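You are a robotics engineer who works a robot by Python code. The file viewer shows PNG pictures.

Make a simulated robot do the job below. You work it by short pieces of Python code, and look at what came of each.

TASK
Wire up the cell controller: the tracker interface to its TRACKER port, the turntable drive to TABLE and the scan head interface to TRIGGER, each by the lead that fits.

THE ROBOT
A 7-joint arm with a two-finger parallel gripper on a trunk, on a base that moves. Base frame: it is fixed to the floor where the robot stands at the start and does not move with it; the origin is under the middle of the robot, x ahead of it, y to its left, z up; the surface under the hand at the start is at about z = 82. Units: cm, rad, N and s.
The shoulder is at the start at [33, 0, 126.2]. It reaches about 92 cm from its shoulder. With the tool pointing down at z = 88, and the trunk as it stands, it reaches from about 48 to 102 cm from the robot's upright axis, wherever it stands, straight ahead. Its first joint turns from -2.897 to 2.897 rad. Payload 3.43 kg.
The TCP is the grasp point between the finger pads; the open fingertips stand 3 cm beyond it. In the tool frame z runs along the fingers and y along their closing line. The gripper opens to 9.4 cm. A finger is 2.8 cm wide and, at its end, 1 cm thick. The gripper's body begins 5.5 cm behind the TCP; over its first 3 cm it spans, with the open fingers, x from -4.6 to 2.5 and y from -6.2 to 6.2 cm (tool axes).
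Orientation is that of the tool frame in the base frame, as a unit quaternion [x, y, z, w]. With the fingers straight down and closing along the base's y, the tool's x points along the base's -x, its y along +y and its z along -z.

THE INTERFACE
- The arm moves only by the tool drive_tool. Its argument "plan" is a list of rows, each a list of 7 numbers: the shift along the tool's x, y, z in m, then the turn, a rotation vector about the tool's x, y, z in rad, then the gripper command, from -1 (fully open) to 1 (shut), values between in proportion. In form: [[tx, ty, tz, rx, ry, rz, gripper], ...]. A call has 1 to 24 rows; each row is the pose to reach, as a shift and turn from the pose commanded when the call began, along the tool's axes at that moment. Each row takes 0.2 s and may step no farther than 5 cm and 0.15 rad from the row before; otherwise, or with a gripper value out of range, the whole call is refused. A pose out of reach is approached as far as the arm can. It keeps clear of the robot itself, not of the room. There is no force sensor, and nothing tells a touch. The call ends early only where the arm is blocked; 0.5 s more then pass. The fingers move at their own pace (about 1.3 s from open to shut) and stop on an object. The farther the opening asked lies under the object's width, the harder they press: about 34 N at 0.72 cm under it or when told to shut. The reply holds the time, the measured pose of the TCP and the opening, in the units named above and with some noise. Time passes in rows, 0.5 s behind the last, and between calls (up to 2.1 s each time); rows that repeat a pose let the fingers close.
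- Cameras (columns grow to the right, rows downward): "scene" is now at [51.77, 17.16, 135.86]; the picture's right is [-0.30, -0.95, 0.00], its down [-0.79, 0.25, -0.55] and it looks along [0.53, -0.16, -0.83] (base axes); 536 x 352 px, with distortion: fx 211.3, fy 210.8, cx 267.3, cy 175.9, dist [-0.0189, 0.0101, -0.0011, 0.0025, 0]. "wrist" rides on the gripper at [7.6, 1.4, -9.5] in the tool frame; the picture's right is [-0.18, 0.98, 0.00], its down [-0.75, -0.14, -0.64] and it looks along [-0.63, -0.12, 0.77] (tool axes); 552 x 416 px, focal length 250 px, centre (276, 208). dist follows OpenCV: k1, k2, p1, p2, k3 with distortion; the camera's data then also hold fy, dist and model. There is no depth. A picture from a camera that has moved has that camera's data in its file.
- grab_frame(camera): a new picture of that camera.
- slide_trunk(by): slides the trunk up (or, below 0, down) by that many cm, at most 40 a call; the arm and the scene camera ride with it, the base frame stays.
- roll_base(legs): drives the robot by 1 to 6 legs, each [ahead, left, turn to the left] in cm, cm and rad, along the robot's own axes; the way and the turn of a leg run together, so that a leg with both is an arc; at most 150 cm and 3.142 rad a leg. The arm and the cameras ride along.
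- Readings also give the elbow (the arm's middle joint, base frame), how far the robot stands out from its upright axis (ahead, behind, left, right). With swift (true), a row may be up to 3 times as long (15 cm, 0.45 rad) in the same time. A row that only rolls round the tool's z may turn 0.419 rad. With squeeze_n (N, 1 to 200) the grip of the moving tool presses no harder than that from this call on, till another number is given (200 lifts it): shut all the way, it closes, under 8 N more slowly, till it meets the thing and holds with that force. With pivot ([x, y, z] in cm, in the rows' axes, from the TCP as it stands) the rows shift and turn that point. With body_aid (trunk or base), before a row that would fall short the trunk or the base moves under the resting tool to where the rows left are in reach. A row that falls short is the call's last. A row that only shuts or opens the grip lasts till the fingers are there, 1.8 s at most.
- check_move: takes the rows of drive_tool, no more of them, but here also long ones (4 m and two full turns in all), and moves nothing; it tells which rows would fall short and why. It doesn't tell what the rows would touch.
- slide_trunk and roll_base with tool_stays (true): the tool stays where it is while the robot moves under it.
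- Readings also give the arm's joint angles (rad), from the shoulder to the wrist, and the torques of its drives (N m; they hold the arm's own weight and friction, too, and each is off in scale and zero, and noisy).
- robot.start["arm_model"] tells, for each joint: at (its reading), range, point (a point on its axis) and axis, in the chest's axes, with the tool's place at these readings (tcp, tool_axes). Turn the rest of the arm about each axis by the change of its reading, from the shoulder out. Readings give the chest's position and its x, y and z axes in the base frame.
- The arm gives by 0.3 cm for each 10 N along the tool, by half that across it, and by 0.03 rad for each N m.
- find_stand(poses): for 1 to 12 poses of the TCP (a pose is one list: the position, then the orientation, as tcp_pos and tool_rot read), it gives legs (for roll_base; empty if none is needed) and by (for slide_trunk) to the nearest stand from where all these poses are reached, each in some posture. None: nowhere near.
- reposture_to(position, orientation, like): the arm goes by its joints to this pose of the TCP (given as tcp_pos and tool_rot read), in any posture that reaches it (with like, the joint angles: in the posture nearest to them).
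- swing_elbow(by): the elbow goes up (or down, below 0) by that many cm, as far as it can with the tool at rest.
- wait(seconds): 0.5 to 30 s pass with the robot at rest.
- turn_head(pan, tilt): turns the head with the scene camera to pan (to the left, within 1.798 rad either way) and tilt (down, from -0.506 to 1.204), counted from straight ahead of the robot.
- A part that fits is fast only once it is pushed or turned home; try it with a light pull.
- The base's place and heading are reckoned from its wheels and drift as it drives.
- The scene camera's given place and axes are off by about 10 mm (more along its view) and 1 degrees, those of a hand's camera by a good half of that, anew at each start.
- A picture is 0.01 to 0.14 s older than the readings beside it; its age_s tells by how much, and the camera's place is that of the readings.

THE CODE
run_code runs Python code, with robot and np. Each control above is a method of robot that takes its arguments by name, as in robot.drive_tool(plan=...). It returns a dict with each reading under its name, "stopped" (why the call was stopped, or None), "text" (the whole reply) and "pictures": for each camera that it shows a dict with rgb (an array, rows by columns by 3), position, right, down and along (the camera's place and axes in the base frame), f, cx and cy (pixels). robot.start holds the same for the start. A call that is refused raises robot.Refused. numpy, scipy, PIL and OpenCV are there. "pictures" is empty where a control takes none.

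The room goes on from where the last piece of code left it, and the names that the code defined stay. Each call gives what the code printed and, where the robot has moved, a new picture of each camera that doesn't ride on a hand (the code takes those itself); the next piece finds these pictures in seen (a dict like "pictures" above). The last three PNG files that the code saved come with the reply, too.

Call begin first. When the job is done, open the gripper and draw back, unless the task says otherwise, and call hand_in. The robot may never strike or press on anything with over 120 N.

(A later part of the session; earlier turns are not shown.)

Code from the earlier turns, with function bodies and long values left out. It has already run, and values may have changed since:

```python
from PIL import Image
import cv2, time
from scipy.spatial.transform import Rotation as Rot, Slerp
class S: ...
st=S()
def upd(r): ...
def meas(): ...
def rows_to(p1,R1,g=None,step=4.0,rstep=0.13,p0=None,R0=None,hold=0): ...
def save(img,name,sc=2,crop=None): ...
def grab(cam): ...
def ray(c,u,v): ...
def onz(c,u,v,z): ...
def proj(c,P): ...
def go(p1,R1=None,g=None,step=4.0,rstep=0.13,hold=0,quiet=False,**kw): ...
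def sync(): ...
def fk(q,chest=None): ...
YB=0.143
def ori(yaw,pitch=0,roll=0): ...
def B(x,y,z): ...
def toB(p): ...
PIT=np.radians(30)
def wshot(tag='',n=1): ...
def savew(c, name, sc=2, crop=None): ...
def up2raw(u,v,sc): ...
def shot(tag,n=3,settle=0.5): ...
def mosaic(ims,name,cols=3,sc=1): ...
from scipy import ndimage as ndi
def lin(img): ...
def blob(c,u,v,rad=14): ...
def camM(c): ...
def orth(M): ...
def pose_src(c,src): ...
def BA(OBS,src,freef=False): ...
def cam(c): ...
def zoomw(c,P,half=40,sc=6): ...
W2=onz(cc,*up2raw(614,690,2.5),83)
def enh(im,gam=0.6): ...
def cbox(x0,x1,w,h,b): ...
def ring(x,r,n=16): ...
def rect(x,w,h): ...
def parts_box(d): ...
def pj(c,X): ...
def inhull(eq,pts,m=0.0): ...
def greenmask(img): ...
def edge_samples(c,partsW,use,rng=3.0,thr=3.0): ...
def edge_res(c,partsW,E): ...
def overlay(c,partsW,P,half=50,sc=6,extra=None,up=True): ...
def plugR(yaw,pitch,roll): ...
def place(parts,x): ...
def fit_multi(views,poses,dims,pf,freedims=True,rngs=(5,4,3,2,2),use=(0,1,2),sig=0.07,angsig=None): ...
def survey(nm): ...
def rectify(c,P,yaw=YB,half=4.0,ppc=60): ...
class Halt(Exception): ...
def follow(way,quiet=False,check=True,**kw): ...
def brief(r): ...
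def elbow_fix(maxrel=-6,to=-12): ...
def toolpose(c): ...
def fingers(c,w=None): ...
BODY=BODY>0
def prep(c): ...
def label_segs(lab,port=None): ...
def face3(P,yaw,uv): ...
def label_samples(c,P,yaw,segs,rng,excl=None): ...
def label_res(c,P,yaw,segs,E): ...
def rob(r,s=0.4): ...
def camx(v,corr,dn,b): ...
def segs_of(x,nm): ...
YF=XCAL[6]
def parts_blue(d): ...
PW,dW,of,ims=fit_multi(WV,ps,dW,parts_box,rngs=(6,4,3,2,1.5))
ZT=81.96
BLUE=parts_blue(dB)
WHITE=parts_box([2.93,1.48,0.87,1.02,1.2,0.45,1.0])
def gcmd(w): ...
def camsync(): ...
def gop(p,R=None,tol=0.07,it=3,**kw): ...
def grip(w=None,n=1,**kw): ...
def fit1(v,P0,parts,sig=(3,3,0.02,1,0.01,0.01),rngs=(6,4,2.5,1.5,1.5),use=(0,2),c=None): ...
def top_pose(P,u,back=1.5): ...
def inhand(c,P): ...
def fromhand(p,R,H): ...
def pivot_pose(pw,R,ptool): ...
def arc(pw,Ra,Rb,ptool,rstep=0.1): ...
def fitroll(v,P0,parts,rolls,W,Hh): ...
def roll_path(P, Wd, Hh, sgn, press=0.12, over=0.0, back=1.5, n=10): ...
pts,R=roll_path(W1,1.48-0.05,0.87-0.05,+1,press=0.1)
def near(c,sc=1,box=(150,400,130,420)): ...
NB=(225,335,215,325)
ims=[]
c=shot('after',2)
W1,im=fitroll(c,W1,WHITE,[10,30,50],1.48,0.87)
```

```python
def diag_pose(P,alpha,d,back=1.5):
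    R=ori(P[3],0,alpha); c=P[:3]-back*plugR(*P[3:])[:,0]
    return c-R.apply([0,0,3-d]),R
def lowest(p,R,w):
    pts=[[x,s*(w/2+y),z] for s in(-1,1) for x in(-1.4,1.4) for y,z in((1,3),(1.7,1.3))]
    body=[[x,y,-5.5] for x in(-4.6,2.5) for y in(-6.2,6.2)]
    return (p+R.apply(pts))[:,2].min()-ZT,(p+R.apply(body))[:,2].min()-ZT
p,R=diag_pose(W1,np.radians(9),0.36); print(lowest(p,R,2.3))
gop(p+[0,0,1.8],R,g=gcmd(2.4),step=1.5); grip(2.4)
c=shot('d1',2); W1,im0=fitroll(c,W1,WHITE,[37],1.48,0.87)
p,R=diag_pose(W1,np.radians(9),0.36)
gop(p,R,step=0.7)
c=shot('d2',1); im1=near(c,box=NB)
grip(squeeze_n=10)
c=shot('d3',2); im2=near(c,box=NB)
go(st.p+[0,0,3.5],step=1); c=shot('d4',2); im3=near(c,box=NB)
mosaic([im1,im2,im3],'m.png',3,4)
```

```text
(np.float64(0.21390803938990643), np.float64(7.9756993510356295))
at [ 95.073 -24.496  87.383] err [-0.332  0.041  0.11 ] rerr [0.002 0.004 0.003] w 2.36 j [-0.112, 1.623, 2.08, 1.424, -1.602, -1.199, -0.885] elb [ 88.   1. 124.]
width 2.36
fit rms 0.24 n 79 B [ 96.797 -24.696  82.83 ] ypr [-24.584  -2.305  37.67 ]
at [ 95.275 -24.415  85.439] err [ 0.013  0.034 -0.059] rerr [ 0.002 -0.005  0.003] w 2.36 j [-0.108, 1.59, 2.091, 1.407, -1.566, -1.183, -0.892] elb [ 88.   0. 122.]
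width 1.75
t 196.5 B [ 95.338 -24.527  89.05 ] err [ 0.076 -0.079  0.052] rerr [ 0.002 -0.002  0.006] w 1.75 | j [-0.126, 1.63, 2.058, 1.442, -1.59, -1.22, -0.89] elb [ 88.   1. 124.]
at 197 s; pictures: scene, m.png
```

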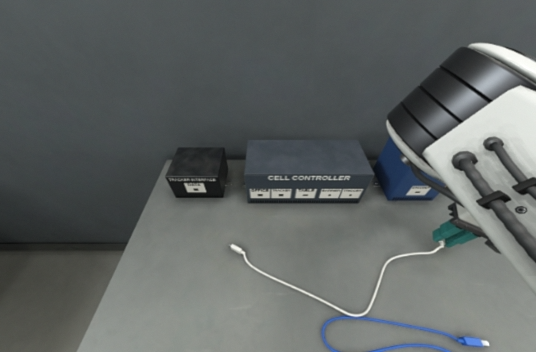

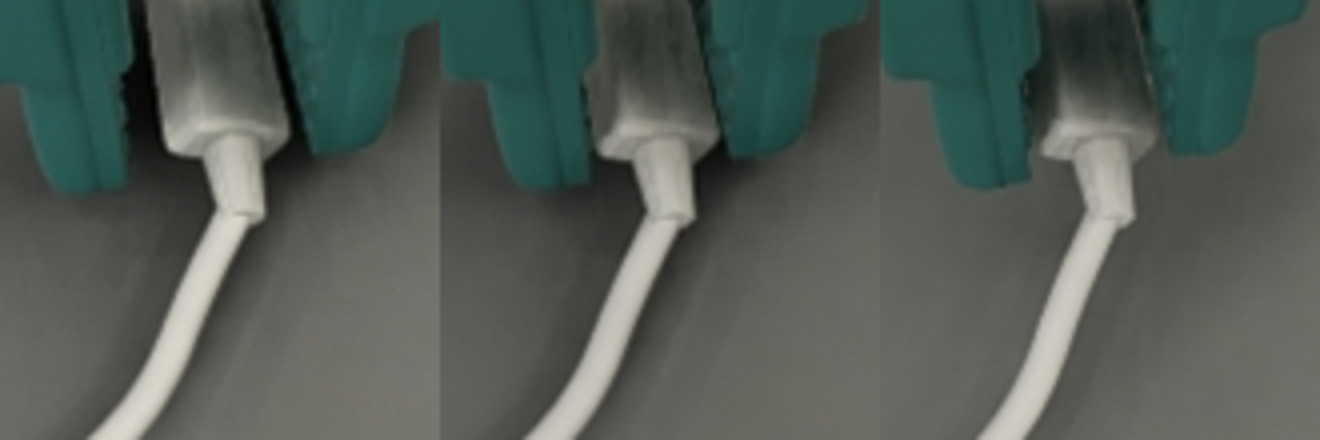

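```python
def roll_in_air(pw,yaw,r0,r1,ptool,pitch=0,rstep=0.1):
    n=max(1,int(np.ceil(abs(r1-r0)/rstep)))
    return [pivot_pose(pw,ori(yaw,pitch,r),ptool) for r in np.linspace(r0,r1,n+1)[1:]]
pt=np.array([0,0,3-0.36]); pw=B(95.5,-24,ZT+4.5)
go(*pivot_pose(pw,ori(YF+0.1,0,np.radians(9)),pt),quiet=True)
follow(roll_in_air(pw,YF+0.1,np.radians(9),np.radians(-40),pt))
```

```text
t 200.7 B [ 95.315 -22.443  88.67 ] err [ 0.01  -0.128  0.188] rerr [-0.003 -0.007  0.004] w 1.75 | j [-0.693, 1.286, 1.901, 1.649, -1.662, -0.658, -0.923] elb [ 80.  20. 112.]
at 201 s; pictures: scene
```

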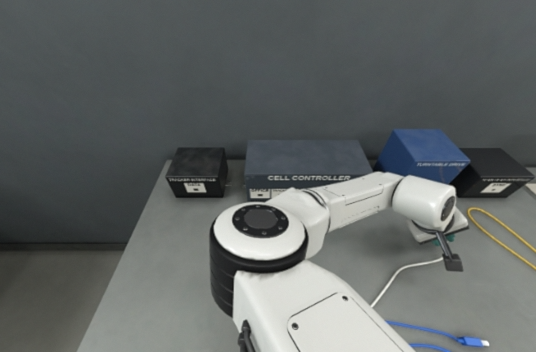

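```python
follow(roll_in_air(pw,YF+0.1,np.radians(-40),np.radians(-66),pt))
c1=shot('o1',1)
follow(roll_in_air(pw,YF+0.1,np.radians(-66),np.radians(-12),pt))
p,R=pivot_pose(B(95.5,-24,ZT+0.8),st.R,pt); print(lowest(p,R,2.3))
gop(p+[0,0,0.7],R,step=1.5); go(p,step=0.4,quiet=True)
c2=shot('o2',1)
grip(2.4)
go(st.p+[0,0,2.5],step=0.8,quiet=True)
go(B(95.5,-24,88.5),ori(YF,0.1),g=gcmd(4),quiet=True); grip(4)
c=shot('after',2)
W1,im=fitroll(c,np.concatenate([B(97,-24,82.5),[YF,0,0]]),WHITE,[-20,0,20],1.48,0.87); save(im,'m2.png',1)
mosaic([near(c1),near(c2)],'m.png',2,2)
```

```text
t 202.0 B [ 95.184 -21.454  87.62 ] err [-0.038  0.15   0.086] rerr [-0.001 -0.011  0.002] w 1.75 | j [-0.956, 0.84, 1.803, 1.562, -1.958, -0.693, -0.218] elb [69. 20. 98.]
t 205.1 B [ 95.319 -23.534  89.07 ] err [-0.118 -0.08   0.028] rerr [ 0.002 -0.002  0.004] w 1.75 | j [-0.365, 1.552, 1.988, 1.557, -1.614, -0.953, -1.292] elb [ 86.  10. 122.]
(np.float64(0.0008567284776290762), np.float64(7.473068986903044))
at [ 95.387 -23.492  86.113] err [-0.05  -0.038  0.071] rerr [ 0.001 -0.003 -0.005] w 1.75 j [-0.356, 1.496, 2.004, 1.518, -1.578, -0.934, -1.271] elb [ 86.   9. 120.]
width 2.35
width 4.08
fit rms 0.27 n 77 B [ 96.969 -24.028  82.785] ypr [ 2.933 -4.051 27.648]
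at 213 s; pictures: scene, m2.png, m.png
```

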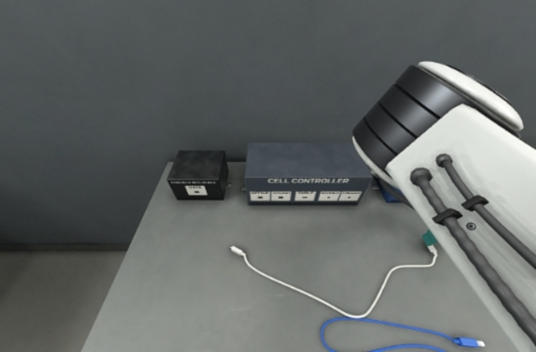

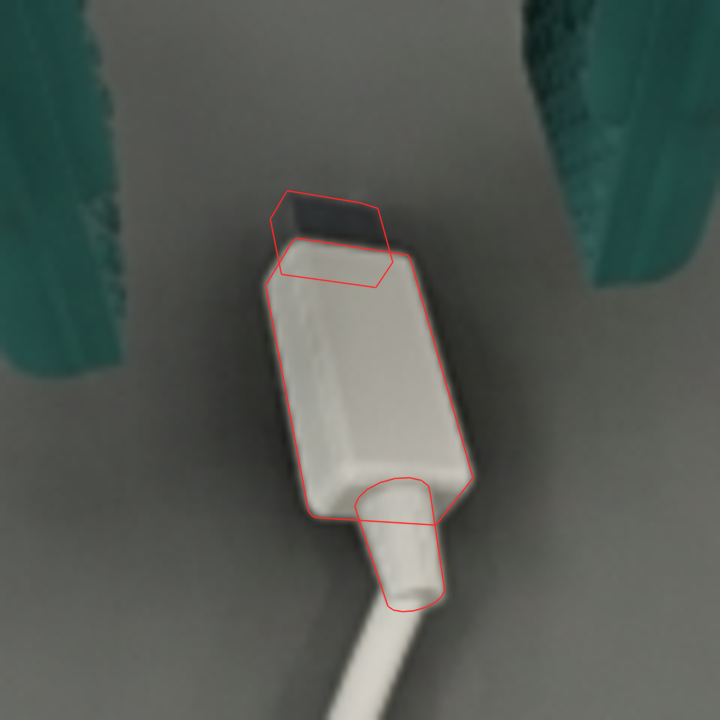

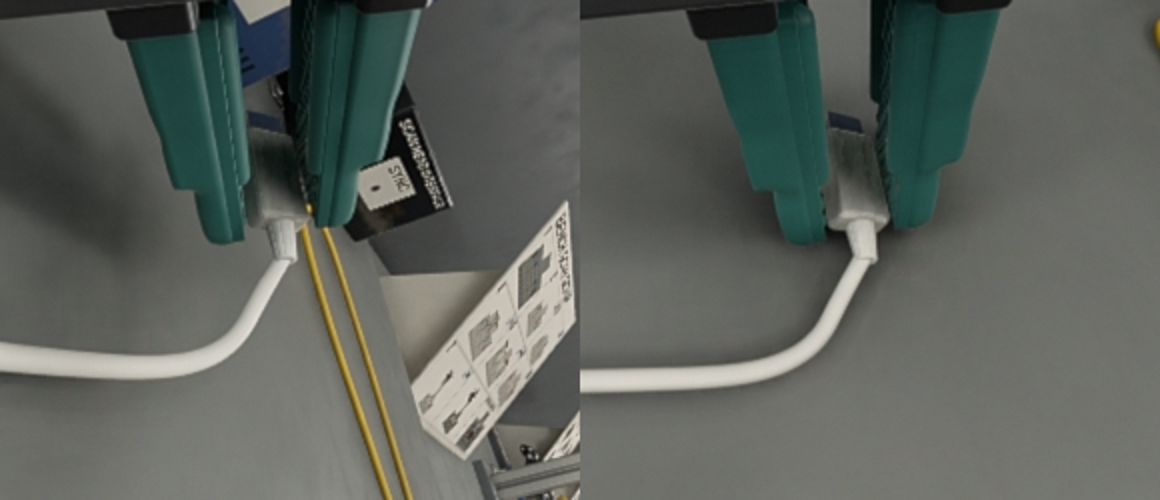

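```python
def elbow_fix(maxrel=-6,to=-12):
    for k in range(3):
        rel=st.last['elbow'][2]-st.last['chest position'][2]
        if rel>maxrel:
            r=upd(robot.swing_elbow(by=float(to-rel))); print('elbow',toB(r['elbow']).round(0),'chest z',r['chest position'][2])
            if r['elbow'][2]-r['chest position'][2]>rel-1: break
go(B(94,-22,95),ori(YF,0),quiet=True); elbow_fix()
go(B(93,0,95),ori(YF+0.4,0)); elbow_fix()
W2=PW[1].copy()
p,R=top_pose(W2,0.85)
go(p+[0,0,7],R); elbow_fix()
def thin_grasp(P,parts,Wd,Hh,u,sq=25,wopen=None):
    wopen=Hh+1.9 if wopen is None else wopen
    p,R=top_pose(P,u)
    gop(p+[0,0,2.5],R,g=gcmd(wopen),step=2); grip(wopen)
    c=shot('g1',2); P,im0=fitroll(c,P,parts,[80,100],Wd,Hh)
    if abs(abs(np.degrees(P[5]))-90)>8 or np.linalg.norm(top_pose(P,u)[0]-p)>1.2:
        save(im0,'m.png',1); savew(c,'w.png',2); raise Halt('plug not as expected')
    p,R=top_pose(P,u)
    gop(p,R,step=1.2)
    c=shot('g2',2); P,im1=fitroll(c,P,parts,[90],Wd,Hh)
    grip(squeeze_n=sq)
    Hd=inhand(c,P); print('in hand',Hd[0])
    go(st.p+[0,0,3],step=1.2,quiet=True)
    c=shot('g3',1)
    mosaic([im0,im1,np.array(Image.fromarray(near(c,box=(200,320,210,330)).copy()).resize((720,720),Image.BICUBIC))],'m.png',3,0.7)
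    return P,Hd
W2,Hd=thin_grasp(W2,WHITE,1.48,0.87,0.85)
```

```text
elbow [ 87.   9. 125.] chest z 123.79
elbow [ 87.   9. 125.] chest z 123.79
t: 217.7
tcp_pos: [93.8, 3.69, 95.21]
tool_rot: [-0.19, 0.982, 0.001, 0.001]
width: 4.08
joint angles: [-0.66, 1.635, 1.854, 1.791, -1.569, -1.281, -1.361]
joint torques: [-0.63, 21.46, -9.26, -1.68, -0.98, 0.2, 0.22]
elbow: [78.49, 31.31, 125.18]
joints allow a turn about the tool's z of: [4.363, -1.571]
trunk travel left (down, up): [-43.3, 17.7]
robot x, y, heading: [16.92, 2.58, 0.146]
stands out: [86.6, 45.0, 30.8, 30.8]
chest position: [49.93, 7.12, 123.74]
chest axes: [[0.9899, 0.1421, -0.0001], [-0.1421, 0.9899, -0.0003], [0.0001, 0.0003, 1.0]]
head pan, tilt: [0.0, 0.801]
stopped in row 5: the arm was blocked (arm near the robot's body); the commanded pose is now the measured one
Traceback (most recent call last):
  File "code37", line 9, in <module>
    go(B(93,0,95),ori(YF+0.4,0)); elbow_fix()
    ~~^^^^^^^^^^^^^^^^^^^^^^^^^^
  File "code3", line 11, in go
    return follow(way,quiet=quiet,**kw)
  File "code20", line 14, in follow
    print(r['text']); sync(); raise Halt('stopped or short')
                              ^^^^^^^^^^^^^^^^^^^^^^^^^^^^^^
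Halt: stopped or short
at 218 s; pictures: scene
```

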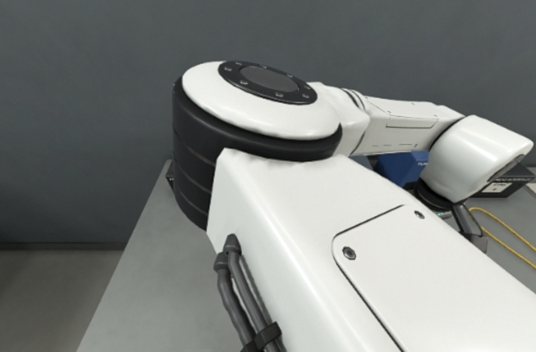

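```python
go(B(97,-16,93),ori(YF,PIT),step=2)
r=upd(robot.swing_elbow(by=-14)); print(r['text']); camsync()
```

```text
t 219.2 B [ 97.012 -16.059  93.14 ] err [ 0.012 -0.059  0.14 ] rerr [-0.001 -0.002 -0.006] w 4.08 | j [-0.459, 1.676, 1.932, 1.937, -0.974, -1.201, -1.688] elb [ 85.  13. 126.]
t: 220.3
tcp_pos: [98.31, -2.06, 93.15]
tool_rot: [-0.075, 0.963, 0.019, 0.258]
width: 4.08
joint angles: [-0.459, 1.676, 1.932, 1.937, -0.976, -1.201, -1.688]
joint torques: [-1.64, 21.29, -9.45, -0.46, -0.3, 0.12, 0.17]
elbow: [82.63, 25.01, 126.18]
trunk travel left (down, up): [-43.3, 17.7]
robot x, y, heading: [16.93, 2.56, 0.144]
stands out: [82.2, 45.0, 30.7, 30.8]
chest position: [50.07, 7.0, 123.74]
chest axes: [[0.9899, 0.1416, -0.0002], [-0.1416, 0.9899, 0.0], [0.0002, 0.0001, 1.0]]
head pan, tilt: [0.0, 0.801]
at 220 s; pictures: scene
```

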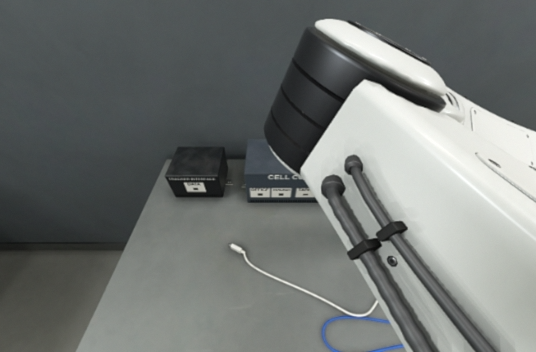

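```python
go(B(97,-30,93),ori(YF,PIT),step=3)
for by in (-8,-8):
    r=upd(robot.swing_elbow(by=by)); print(r['t'],toB(r['elbow']),r['chest position'],r['joint angles'], 'out of reach' in r['text'])
camsync()
```

```text
t 221.8 B [ 97.089 -30.255  92.8  ] err [ 0.089 -0.255 -0.2  ] rerr [-0.001 -0.     0.001] w 4.08 | j [-0.106, 1.595, 1.862, 1.653, -1.03, -1.311, -1.709] elb [ 88.   0. 123.]
222.9 [ 87.067   2.235 116.3  ] [50.0, 7.09, 123.49] [-0.169, 1.384, 1.646, 1.672, -0.855, -1.504, -1.562] False
223.9 [ 83.749   2.834 107.94 ] [50.09, 7.03, 123.71] [-0.195, 1.11, 1.382, 1.709, -0.607, -1.703, -1.339] False
at 224 s; pictures: scene
```

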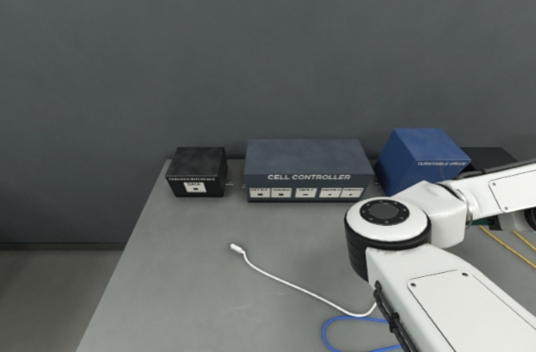

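```python
r=upd(robot.slide_trunk(by=6,tool_stays=True)); camsync(); brief(r)
def travel(p,R,seg=14,**kw):
    p=np.array(p,float); p0,Ra=st.p.copy(),st.R; rv=(Ra.inv()*R).as_rotvec()
    n=max(1,int(np.ceil(max(np.linalg.norm(p-p0)/seg,np.linalg.norm(rv)/0.6))))
    for k in range(1,n+1):
        go(p0+(p-p0)*k/n,Ra*Rot.from_rotvec(rv*k/n),quiet=True,**kw); elbow_fix(-8,-14)
        if st.last['elbow'][2]<97: 
            r=upd(robot.swing_elbow(by=6)); print('elbow up',toB(r['elbow']).round(0))
    brief(st.last)
def thin_grasp(P,parts,Wd,Hh,u,sq=25,wopen=None):
    wopen=Hh+1.9 if wopen is None else wopen
    p,R=top_pose(P,u)
    gop(p+[0,0,2.5],R,g=gcmd(wopen),step=2); grip(wopen)
    c=shot('g1',2); P,im0=fitroll(c,P,parts,[80,100],Wd,Hh)
    if abs(abs(np.degrees(P[5]))-90)>8 or np.linalg.norm(top_pose(P,u)[0]-p)>1.2:
        save(im0,'m.png',1); savew(c,'w.png',2); raise Halt('plug not as expected')
    p,R=top_pose(P,u)
    gop(p,R,step=1.2)
    c=shot('g2',2); P,im1=fitroll(c,P,parts,[90],Wd,Hh)
    grip(squeeze_n=sq)
    Hd=inhand(c,P); print('in hand',Hd[0])
    go(st.p+[0,0,3],step=1.2,quiet=True)
    c=shot('g3',1)
    mosaic([im0,im1,np.array(Image.fromarray(near(c,box=(200,320,210,330)).copy()).resize((720,720),Image.BICUBIC))],'m.png',3,0.7)
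    return P,Hd
W2=PW[1].copy()
p,R=top_pose(W2,0.85)
travel(B(93,0,94),ori(YF+0.3,0.1))
travel(p+[0,0,6],R)
W2,Hd=thin_grasp(W2,WHITE,1.48,0.87,0.85)
```

```text
t 225.6 B [ 97.075 -30.071  92.68 ] err [-0.002  0.155 -0.072] rerr [0.003 0.003 0.002] w 4.08 | j [-0.204, 1.035, 1.457, 1.646, -0.527, -1.599, -1.346] elb [ 83.   3. 111.]
t 229.1 B [93.377  0.235 94.34 ] err [0.377 0.235 0.34 ] rerr [ 0.006 -0.003  0.002] w 4.08 | j [-1.018, 1.016, 1.508, 1.874, -0.955, -1.737, -1.084] elb [ 70.  25. 110.]
t 231.6 B [93.747 26.874 92.2  ] err [0.01  0.189 0.39 ] rerr [0.002 0.001 0.002] w 4.08 | j [-1.361, 1.035, 1.386, 1.457, -1.012, -1.672, -1.035] elb [ 61.  31. 111.]
at [93.689 26.769 88.256] err [-0.047  0.084 -0.054] rerr [ 0.001  0.004 -0.007] w 2.86 j [-1.354, 0.981, 1.408, 1.4, -0.962, -1.613, -0.993] elb [ 61.  30. 110.]
width 2.86
fit rms 0.22 n 79 B [94.272 27.95  82.706] ypr [63.52  -1.034 90.364]
at [93.638 26.632 85.739] err [ 0.035  0.025 -0.071] rerr [ 0.005  0.007 -0.006] w 2.86 j [-1.353, 0.955, 1.429, 1.368, -0.934, -1.573, -1.075] elb [ 61.  29. 109.]
fit rms 0.25 n 85 B [94.305 27.792 82.718] ypr [63.435 -1.474 90.167]
width 0.75
in hand [-1.331 -0.085  3.011]
at 241 s; pictures: scene, m.png
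```

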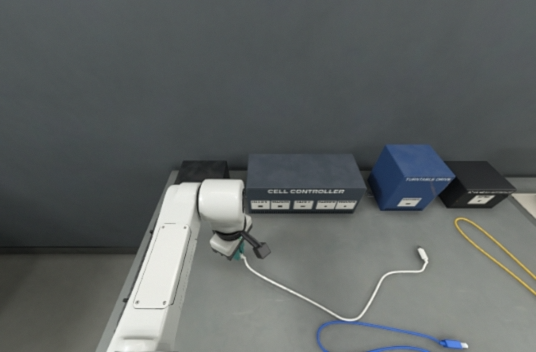

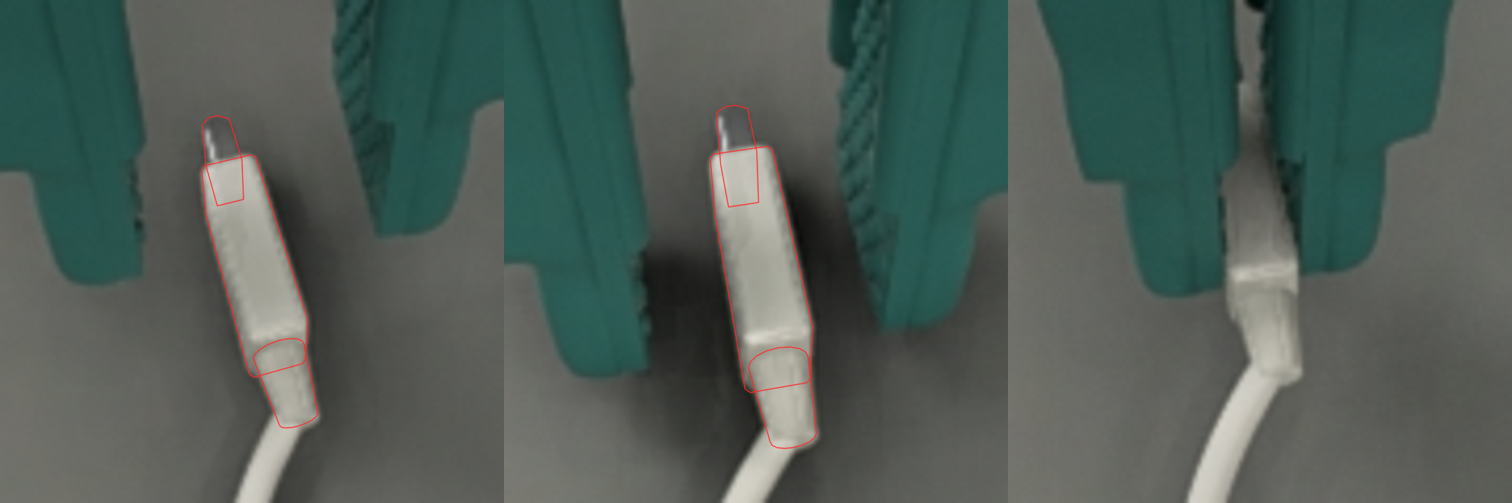

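```python
travel(B(98,12,91),ori(YF+0.5,0),step=2.5)
travel(B(97,-4,90),ori(YF-0.2,0),step=2.5)
def chk(way):
    rows=[[float(x) for x in list(st.R.inv().apply(p-st.p)/100)+list((st.R.inv()*R).as_rotvec())+[st.g]] for p,R in way]
    return robot.check_move(plan=rows[:24])['text']
pt=np.array([0,0,3.05]); pw=B(97,-4,ZT+5)
for yw in (-0.2,):
    print('right',chk(roll_in_air(pw,YF+yw,0,np.radians(76),pt)))
    print('left',chk(roll_in_air(pw,YF+yw,0,np.radians(-76),pt)))
```

```text
t 243.6 B [98.    11.784 90.77 ] err [-0.    -0.216 -0.23 ] rerr [ 0.007  0.004 -0.005] w 0.75 | j [-1.093, 1.028, 1.452, 1.513, -1.014, -1.649, -0.876] elb [ 69.  26. 111.]
t 246.1 B [96.677 -3.857 89.91 ] err [-0.323  0.143 -0.09 ] rerr [ 0.     0.002 -0.005] w 0.75 | j [-0.831, 1.04, 1.546, 1.602, -1.04, -1.609, -0.565] elb [ 75.  21. 111.]
right every row is in reach
left every row is in reach
at 246 s; pictures: scene
```

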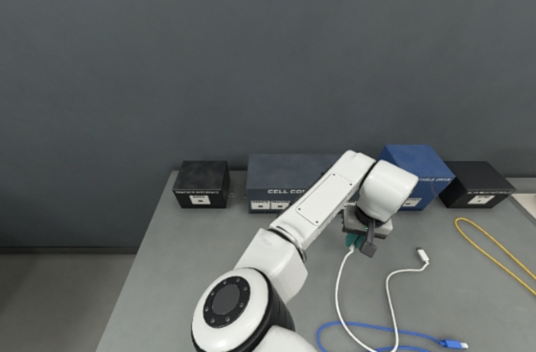

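```python
r=upd(robot.turn_head(pan=-0.2,tilt=1.15))
def topview(s,name='top.png',x=(58,122),y=(-70,60),ppc=10,z=82.3,off=(0,0)):
    xs=np.arange(x[1],x[0],-1/ppc); ys=np.arange(y[1],y[0],-1/ppc)
    X=np.stack(np.broadcast_arrays(xs[:,None]+off[0],ys[None,:]+off[1],z),-1).reshape(-1,3)
    Xw=Rot.from_euler('z',YB).apply(X)
    uv=proj(s,Xw).reshape(len(xs),len(ys),2).astype(np.float32)
    im=cv2.remap(s['rgb'],uv[...,0],uv[...,1],cv2.INTER_CUBIC)
    for gx in range(int(np.ceil(x[0]/10))*10,x[1],10):
        v=int((x[1]-gx)*ppc); cv2.line(im,(0,v),(12,v),(255,255,0),1); cv2.putText(im,str(gx),(14,v+5),0,0.5,(255,255,0),1)
        for gy in range(int(np.ceil(y[0]/10))*10,y[1],10):
            cv2.drawMarker(im,(int((y[1]-gy)*ppc),v),(255,255,0),cv2.MARKER_CROSS,5,1)
    for gy in range(int(np.ceil(y[0]/10))*10,y[1],10): cv2.putText(im,str(gy),(int((y[1]-gy)*ppc)-10,15),0,0.5,(255,255,0),1)
    Image.fromarray(im).save(name)
topview(grab('scene'))
```

```text
at 247 s; pictures: scene, top.png
```

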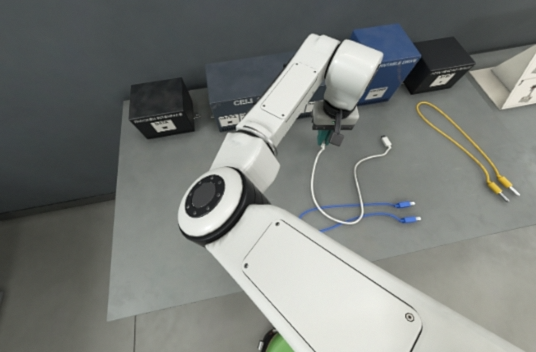

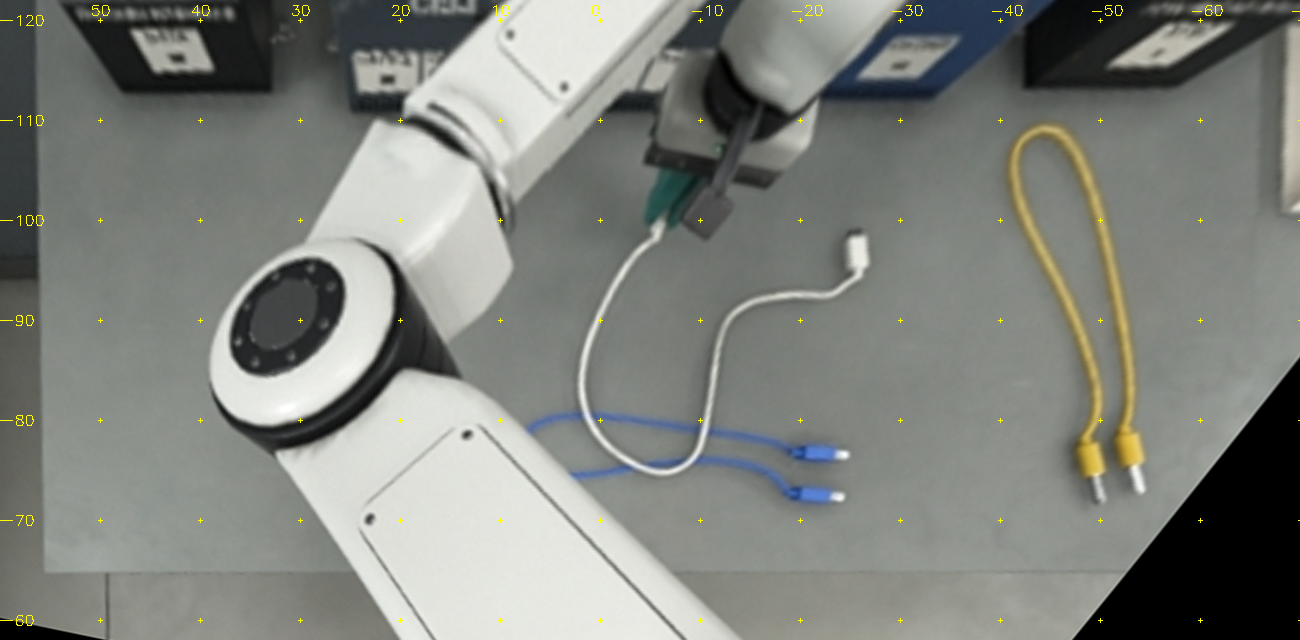

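```python
travel(B(100,4,101),ori(YF-0.7,0),step=2.5)
travel(B(100,12,101),ori(YF-1.2,0),step=2.5)
travel(B(98,5,90),ori(YF-1.2,0),step=2.5)
topview(grab('scene'))
```

```text
t 248.9 B [ 99.901   3.802 100.96 ] err [-0.099 -0.198 -0.04 ] rerr [ 0.002  0.001 -0.005] w 0.75 | j [-0.908, 1.262, 1.452, 1.578, -1.26, -1.689, 0.058] elb [ 75.  26. 119.]
t 250.3 B [ 99.841  11.731 100.73 ] err [-0.159 -0.269 -0.27 ] rerr [-0.001  0.003 -0.003] w 0.75 | j [-1.045, 1.304, 1.494, 1.525, -1.3, -1.635, 0.724] elb [ 72.  29. 120.]
t 252.0 B [97.985  4.946 89.94 ] err [-0.015 -0.054 -0.06 ] rerr [ 0.001  0.006 -0.008] w 0.75 | j [-0.972, 1.138, 1.621, 1.532, -1.138, -1.515, 0.606] elb [ 72.  25. 114.]
at 252 s; pictures: scene, top.png
```

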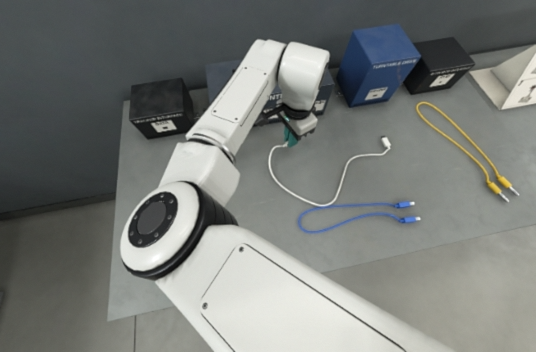

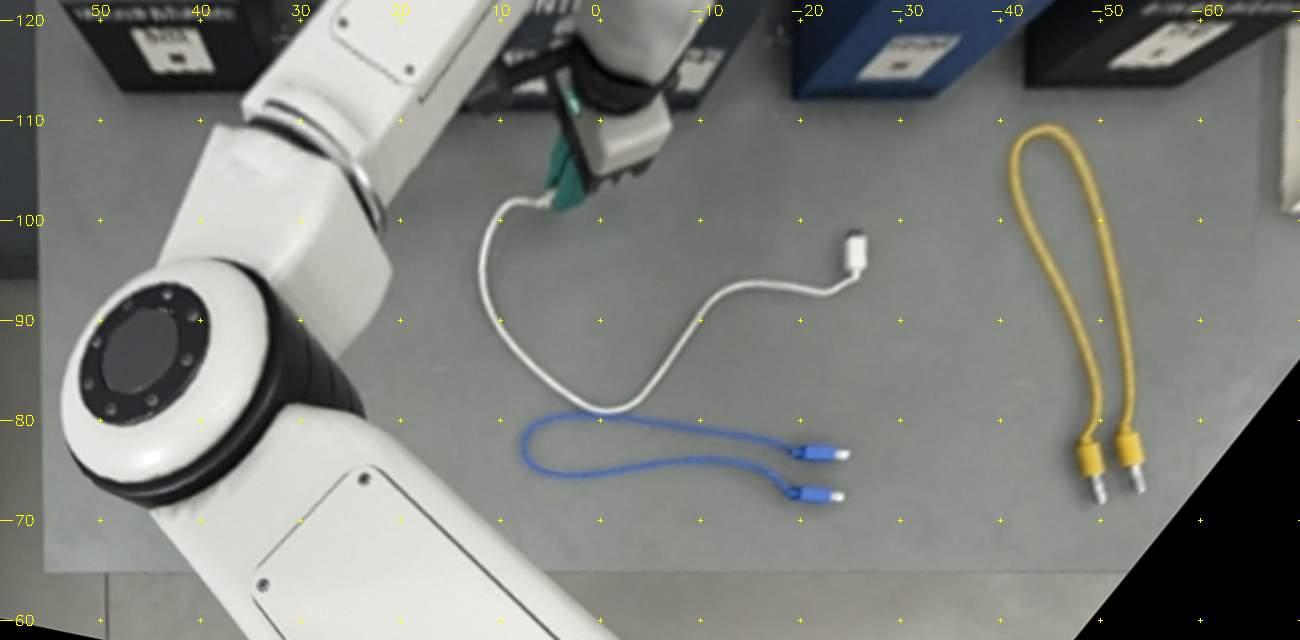

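```python
def clear():
    f=fk(np.array(st.last['joint angles'])); e,w=toB(f[2][3]),toB(f[2][5])
    print('   elbow',e.round(0),'wrist',w.round(0),'lowest',np.round(lowest(*meas(),st.last['width']),1),'j',st.last['joint angles'])
    return e,w
def roll_steps(pw,yaw,r0,r1,pt,pitch=0,seg=0.4):
    n=max(1,int(np.ceil(abs(r1-r0)/seg))); rs=np.linspace(r0,r1,n+1)
    for a,b in zip(rs[:-1],rs[1:]):
        follow(roll_in_air(pw,yaw,a,b,pt,pitch),quiet=True); e,w=clear()
        if e[2]<101: upd(robot.swing_elbow(by=7)); e,w=clear()
        if e[2]<95 or w[2]<90: raise Halt('arm low')
        elbow_fix(-8,-14)
pt=np.array([0,0,3.05]); pw=B(98,5,ZT+10); yw=YF-1.2
go(*pivot_pose(pw,ori(yw,0,0),pt),quiet=True)
roll_steps(pw,yw,0,np.radians(90),pt)
topview(grab('scene'))
```

```text
elbow [ 70.  29. 117.] wrist [ 90.   2. 114.] lowest [ 9.4 15.4] j [-1.07, 1.218, 1.679, 1.927, -0.829, -1.478, 0.302]
   elbow [ 69.  29. 115.] wrist [ 82.  -1. 108.] lowest [ 8.9 11.5] j [-1.112, 1.182, 1.845, 2.157, -0.318, -1.513, 0.066]
   elbow [ 68.  27. 112.] wrist [ 78.  -3. 101.] lowest [8.5 7.2] j [-1.101, 1.115, 2.091, 2.232, 0.276, -1.63, -0.106]
   elbow [ 66.  25. 107.] wrist [76. -4. 92.] lowest [7.6 3.4] j [-1.101, 0.993, 2.293, 2.11, 0.848, -1.709, -0.188]
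at 258 s; pictures: scene, top.png
```

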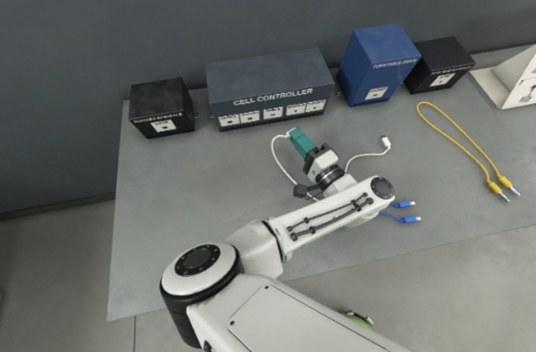

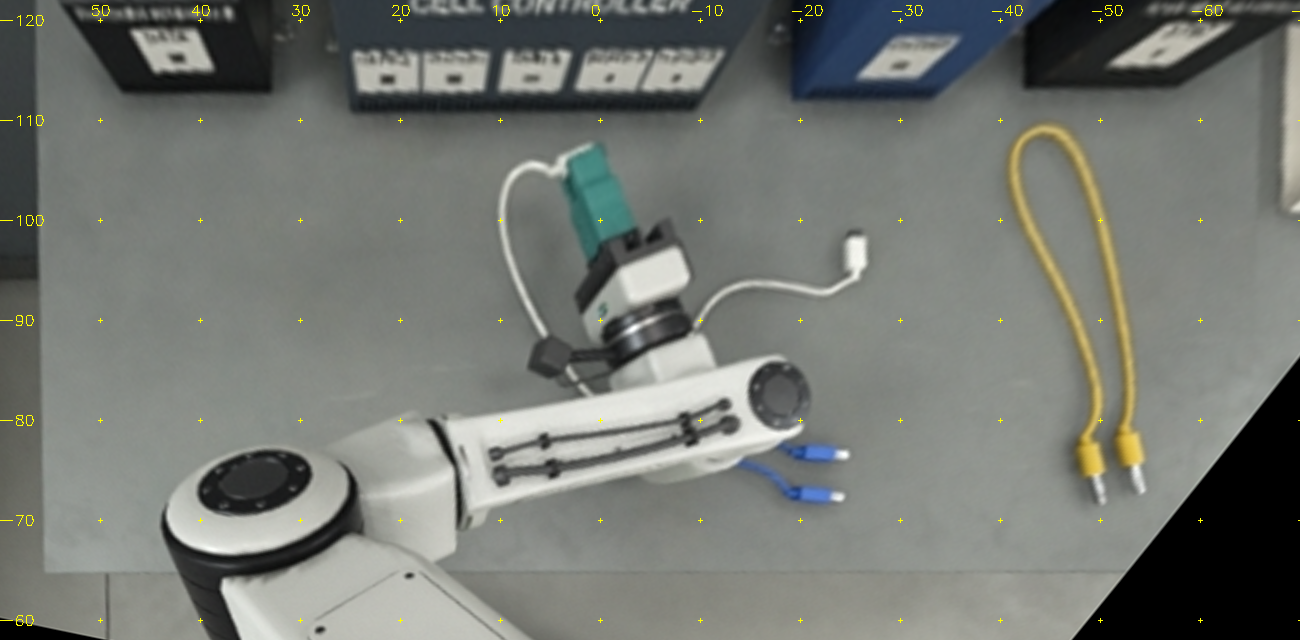

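```python
roll_steps(pw,yw,np.radians(90),np.radians(50),pt)
def lean_release(xy,Wd,Hh,zc,sgn,yaw,phi):
    # sgn=+1: leaning left
    ptool=np.array([0,sgn*Hh/2,zc+Wd/2]); R=ori(yaw,0,-sgn*phi)
    p,R=pivot_pose([xy[0],xy[1],ZT+0.3],R,ptool); print('lowest',lowest(p,R,Hh+0.45))
    go(p+[0,0,2.5],R,quiet=True); e,w=clear()
    if e[2]<100: upd(robot.swing_elbow(by=7)); clear()
    gop(p+[0,0,0.8],R,step=1); go(p,step=0.4,quiet=True)
    grip(Hh+0.45)
    go(st.p+R.apply([0,0,-1.5])+[0,0,0.1],step=0.4,quiet=True)
    go(st.p+[0,0,4],quiet=True)
    go(np.array([xy[0],xy[1],ZT+6.7]),ori(yaw,0.05),g=gcmd(4),quiet=True); elbow_fix(-8,-14)
    c=shot('rel',2)
    xh=np.array([np.cos(yaw),np.sin(yaw),0])
    return c,np.concatenate([np.array([xy[0],xy[1],ZT+0.8])+1.4*xh,[yaw,0,np.pi/2]])
c,Pg=lean_release(B(98,5,0),1.48,0.87,3.01,-1,yw,np.radians(50))
W2,im=fitroll(c,Pg,WHITE,[100,120,140,160],1.48,0.87); save(im,'m.png',1); savew(c,'w.png',2)
```

```text
elbow [ 66.  27. 109.] wrist [ 77.  -3. 100.] lowest [8.5 7. ] j [-1.161, 1.047, 2.096, 2.238, 0.372, -1.606, -0.045]
   elbow [ 67.  28. 112.] wrist [ 81.  -2. 107.] lowest [ 8.9 10.6] j [-1.162, 1.089, 1.861, 2.204, -0.148, -1.55, 0.117]
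lowest (np.float64(-0.15631373555584105), np.float64(1.8295391750195762))
   elbow [ 66.  27. 109.] wrist [ 81.  -2. 100.] lowest [2.4 4.1] j [-1.169, 1.016, 1.981, 2.089, -0.017, -1.449, 0.066]
at [95.5    3.974 85.882] err [-0.098 -0.049  0.078] rerr [-0.003 -0.005  0.005] w 0.75 j [-1.175, 0.995, 2.002, 2.058, 0.007, -1.422, 0.047] elb [ 65.  27. 108.]
width 1.26
fit rms 0.26 n 76 B [98.65   3.826 82.73 ] ypr [-70.25   -0.252  91.595]
at 268 s; pictures: scene, m.png, w.png
```

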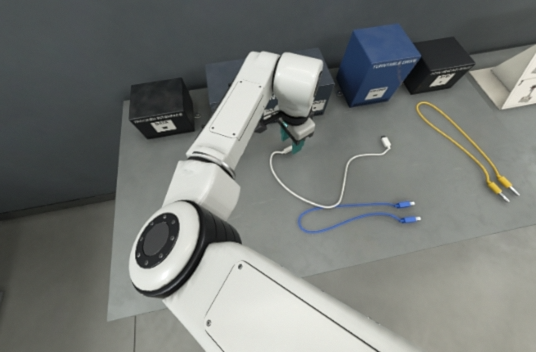

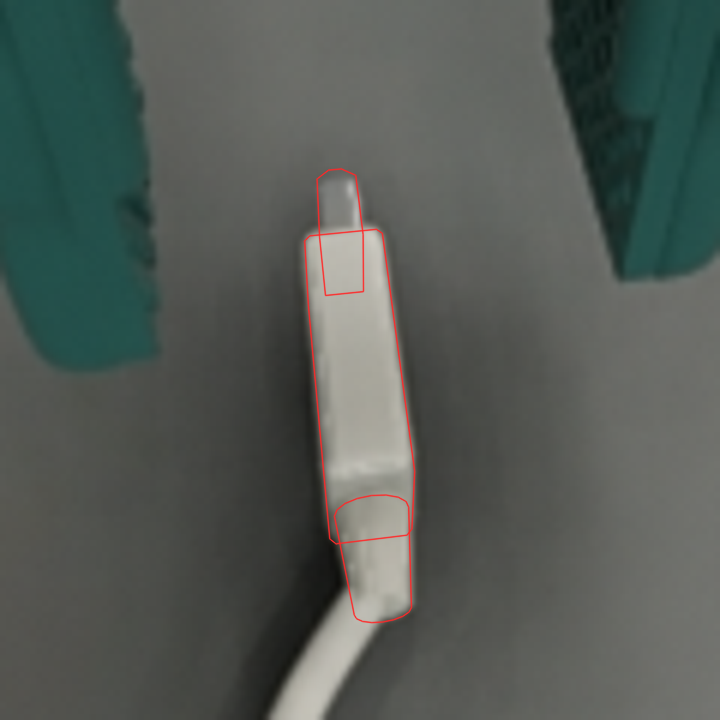

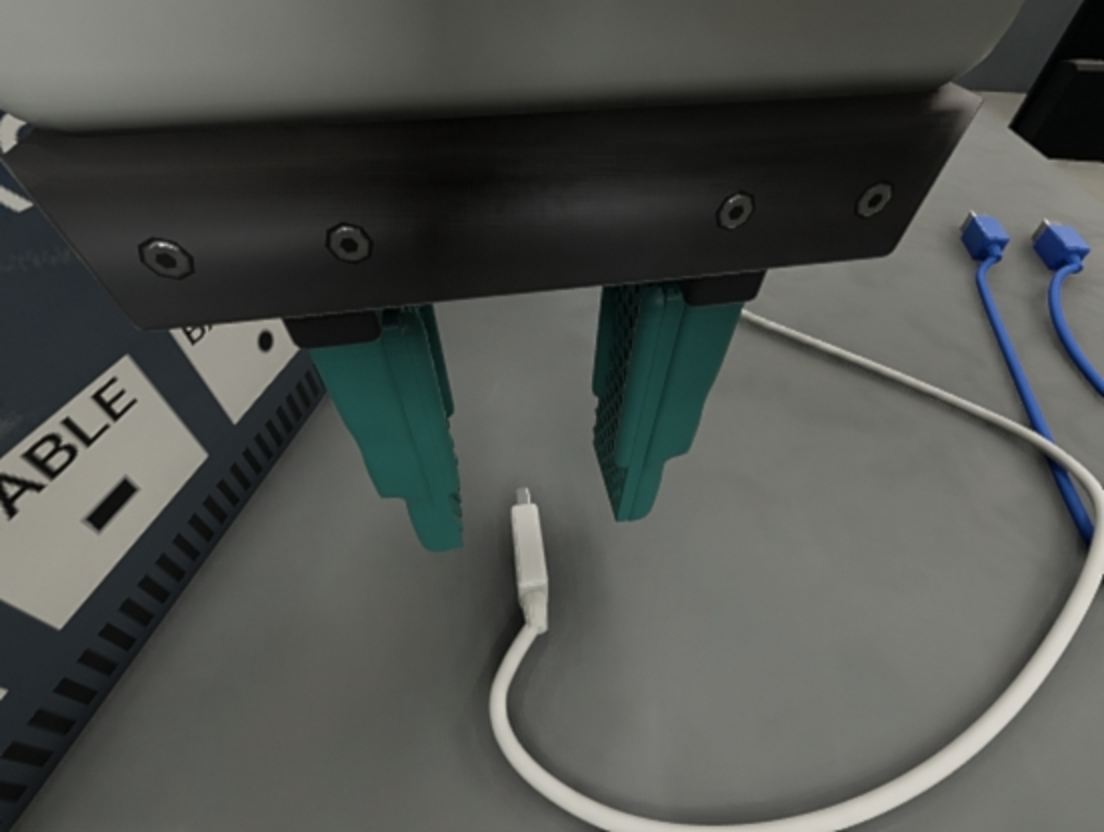

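```python
go(st.p+[0,0,5],quiet=True)
travel(B(77,6.5,92),ori(YF,0))
c=shot('apex',2); savew(c,'w.png',2)
def cable_pts(c,kind,z):
    x=c['rgb'].astype(float)
    if kind=='blue': m=(x[...,2]-x[...,0]>45)&(x[...,2]-x[...,1]>25)
    if kind=='yellow': m=(x[...,0]-x[...,2]>70)&(x[...,1]-x[...,2]>50)
    v,u=np.nonzero(m&~BODY); cc=cam(c)
    d=np.outer((u-cc['cx'])/cc['f'],cc['right'])+np.outer((v-cc['cy'])/cc['f'],cc['down'])+cc['along']
    return toB(cc['position']+d*((z-cc['position'][2])/d[:,2])[:,None])
Q=cable_pts(c,'blue',ZT+0.25); Q=Q[Q[:,0]<100]
top=Q[Q[:,1]>Q[:,1].max()-0.5]; print(top.mean(0),top.min(0),top.max(0))
```

```text
t 273.0 B [76.784  6.039 92.18 ] err [-0.216 -0.461  0.18 ] rerr [-0.002 -0.002  0.01 ] w 4.0 | j [-1.543, 1.019, 1.836, 2.262, -0.984, -1.731, -0.771] elb [ 55.  31. 109.]
[76.214  7.324 82.21 ] [74.732  7.114 82.21 ] [77.831  7.613 82.21 ]
at 273 s; pictures: scene, w.png
```

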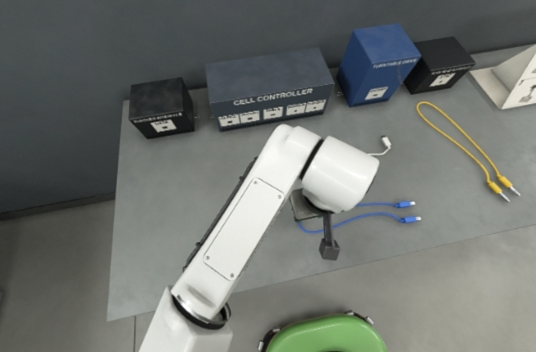

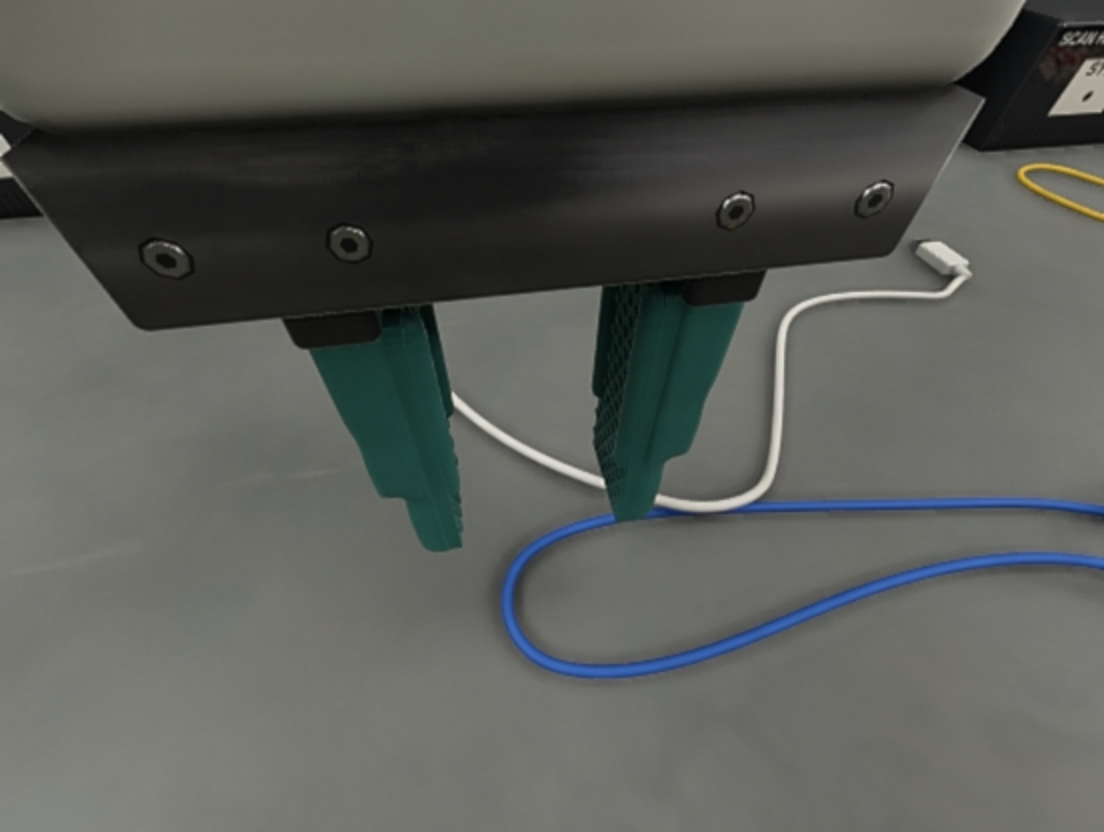

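```python
p=B(76.2,7.3,ZT+3.1); R=ori(YF,0)
gop(p+[0,0,1.5],R,g=gcmd(2.5),step=2); gop(p,R,step=0.7)
grip(0.2,squeeze_n=15)
go(p+[0,0,1.2],step=0.6,quiet=True)
c1=shot('a',1)
travel(B(74.5,18,ZT+4.3),R,step=2)
travel(B(76,38,ZT+4.3),R,step=2)
go(B(76,38,ZT+3.2),step=0.6,quiet=True); grip(2.5)
go(B(76,38,ZT+12),quiet=True); go(B(72,48,100),quiet=True)
topview(grab('scene')); save(near(c1),'m.png',2)
```

```text
at [76.22   7.276 86.49 ] err [ 0.02  -0.024 -0.07 ] rerr [-0.002 -0.    -0.003] w 2.47 j [-1.618, 0.998, 1.979, 2.176, -0.883, -1.604, -0.681] elb [ 53.  30. 108.]
at [76.281  7.505 85.1  ] err [0.081 0.205 0.04 ] rerr [-0.003  0.001  0.005] w 2.47 j [-1.628, 0.99, 2.005, 2.145, -0.86, -1.574, -0.67] elb [ 52.  30. 108.]
width 0.42
t 283.8 B [74.364 17.996 86.3  ] err [-0.136 -0.004  0.04 ] rerr [-0.006 -0.004  0.005] w 0.42 | j [-1.829, 1.147, 1.988, 2.068, -1.0, -1.436, -0.391] elb [ 45.  33. 113.]
t 287.0 B [75.861 38.29  86.13 ] err [-0.139  0.29  -0.13 ] rerr [-0.006 -0.004  0.005] w 0.42 | j [-1.84, 1.25, 1.854, 1.529, -1.255, -1.286, 0.199] elb [ 45.  35. 117.]
width 2.51
at 291 s; pictures: scene, top.png, m.png
```

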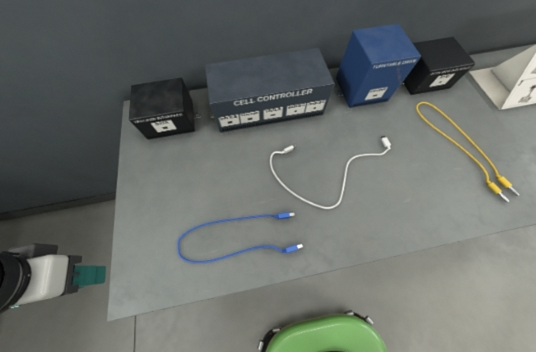

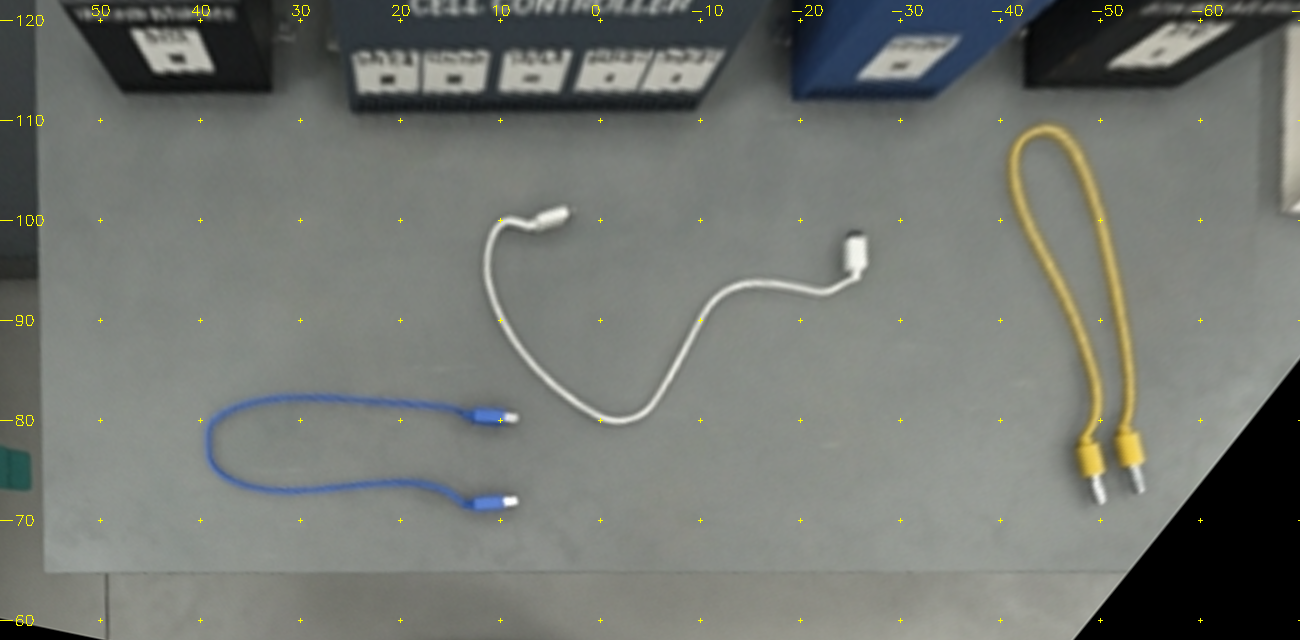

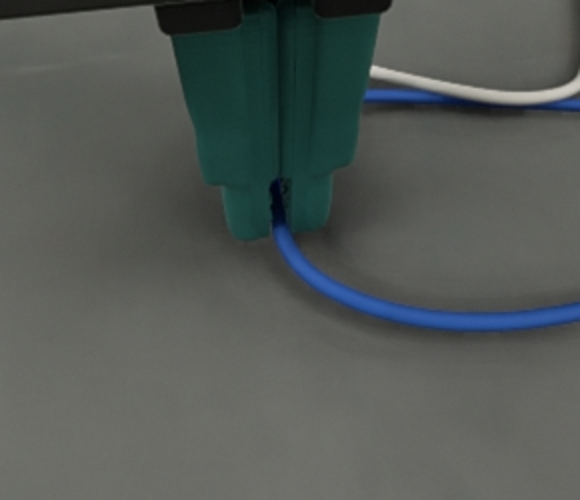

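```python
def locate(c,kind,near_xy,parts,Wd,Hh,yaw0,rolls):
    # coarse search for a plug's pose by colour, then edge fit
    cc=cam(c); x=c['rgb'].astype(float)
    if kind=='blue': m=(x[...,2]-x[...,0]>35)&(x[...,2]-x[...,1]>20)
    elif kind=='yellow': m=(x[...,0]-x[...,2]>60)&(x[...,1]-x[...,2]>40)
    else:
        g=x.mean(2); m=(g>np.median(g[~BODY])*1.3)&(x[...,0]>x[...,1]-12)
    m&=~BODY; m=m.astype(np.float32); best=None
    L=-parts[0][:,0].min()
    pts=np.array([[a,b,0] for a in np.linspace(-L+0.15,-0.15,6) for b in(-0.4,0,0.4)])
    neg=np.array([[0.9,0,0.2],[1.2,0,0.2]]+[[a,b,0] for a in np.linspace(-L,0,3) for b in(-1.4,1.4)]+[[-L-1.0,0.8,0],[-L-1.0,-0.8,0]])
    ms=ndi.gaussian_filter(m,1.5)
    for dy in np.radians(np.arange(-40,41,8)):
        Rm=plugR(yaw0+dy,0,0)
        gx,gy=np.meshgrid(np.arange(-3,3.01,0.2),np.arange(-3,3.01,0.2))
        O=np.stack([near_xy[0]+gx.ravel(),near_xy[1]+gy.ravel(),np.full(gx.size,ZT+0.8)],1)
        def samp(P):
            uv=pj(cc,O[:,None]+(P@Rm.T)[None]); return ndi.map_coordinates(ms,[uv[...,1],uv[...,0]],order=1).mean(1)
        sc=samp(pts)-samp(neg); k=np.argmax(sc)
        if best is None or sc[k]>best[0]: best=(sc[k],np.concatenate([O[k],[yaw0+dy,0,0]]))
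    return fitroll(c,best[1],parts,rolls,Wd,Hh)
travel(B(79.3,11.3,90),ori(YF-np.pi/2,0),g=gcmd(4))
c=shot('b1',2)
B1,im=locate(c,'blue',B(79.3,9.7,0),BLUE,1.52,1.23,YF-np.pi/2,[80,100]); save(im,'m0.png',1)
B1,Hd=thin_grasp(B1,BLUE,1.52,1.23,0.9)
```

```text
elbow [ 41.  33. 116.] chest z 129.83
t 296.3 B [79.238 11.222 90.   ] err [-0.062 -0.078  0.   ] rerr [ 0.002 -0.004  0.004] w 3.99 | j [-1.587, 1.089, 1.859, 2.112, -1.012, -1.592, 0.962] elb [ 54.  32. 112.]
fit rms 0.23 n 76 B [78.876  9.412 82.696] ypr [-93.896   0.106  90.452]
at [79.11  11.183 88.36 ] err [ 0.133  0.274 -0.   ] rerr [ 0.001 -0.004 -0.002] w 3.09 j [-1.587, 1.091, 1.904, 2.094, -0.991, -1.548, 1.042] elb [ 53.  32. 112.]
width 3.09
fit rms 0.33 n 82 B [78.916  9.518 82.69 ] ypr [-94.135  -0.304  89.946]
at [79.192 10.958 85.79 ] err [ 0.167 -0.056 -0.07 ] rerr [ 0.001 -0.002  0.004] w 3.09 j [-1.588, 1.063, 1.95, 2.047, -0.949, -1.503, 1.059] elb [ 53.  32. 111.]
fit rms 0.19 n 90 B [79.028  9.478 82.782] ypr [-93.395  -1.241  92.32 ]
width 1.21
in hand [-1.491 -0.085  3.006]
at 306 s; pictures: scene, m0.png, m.png
```

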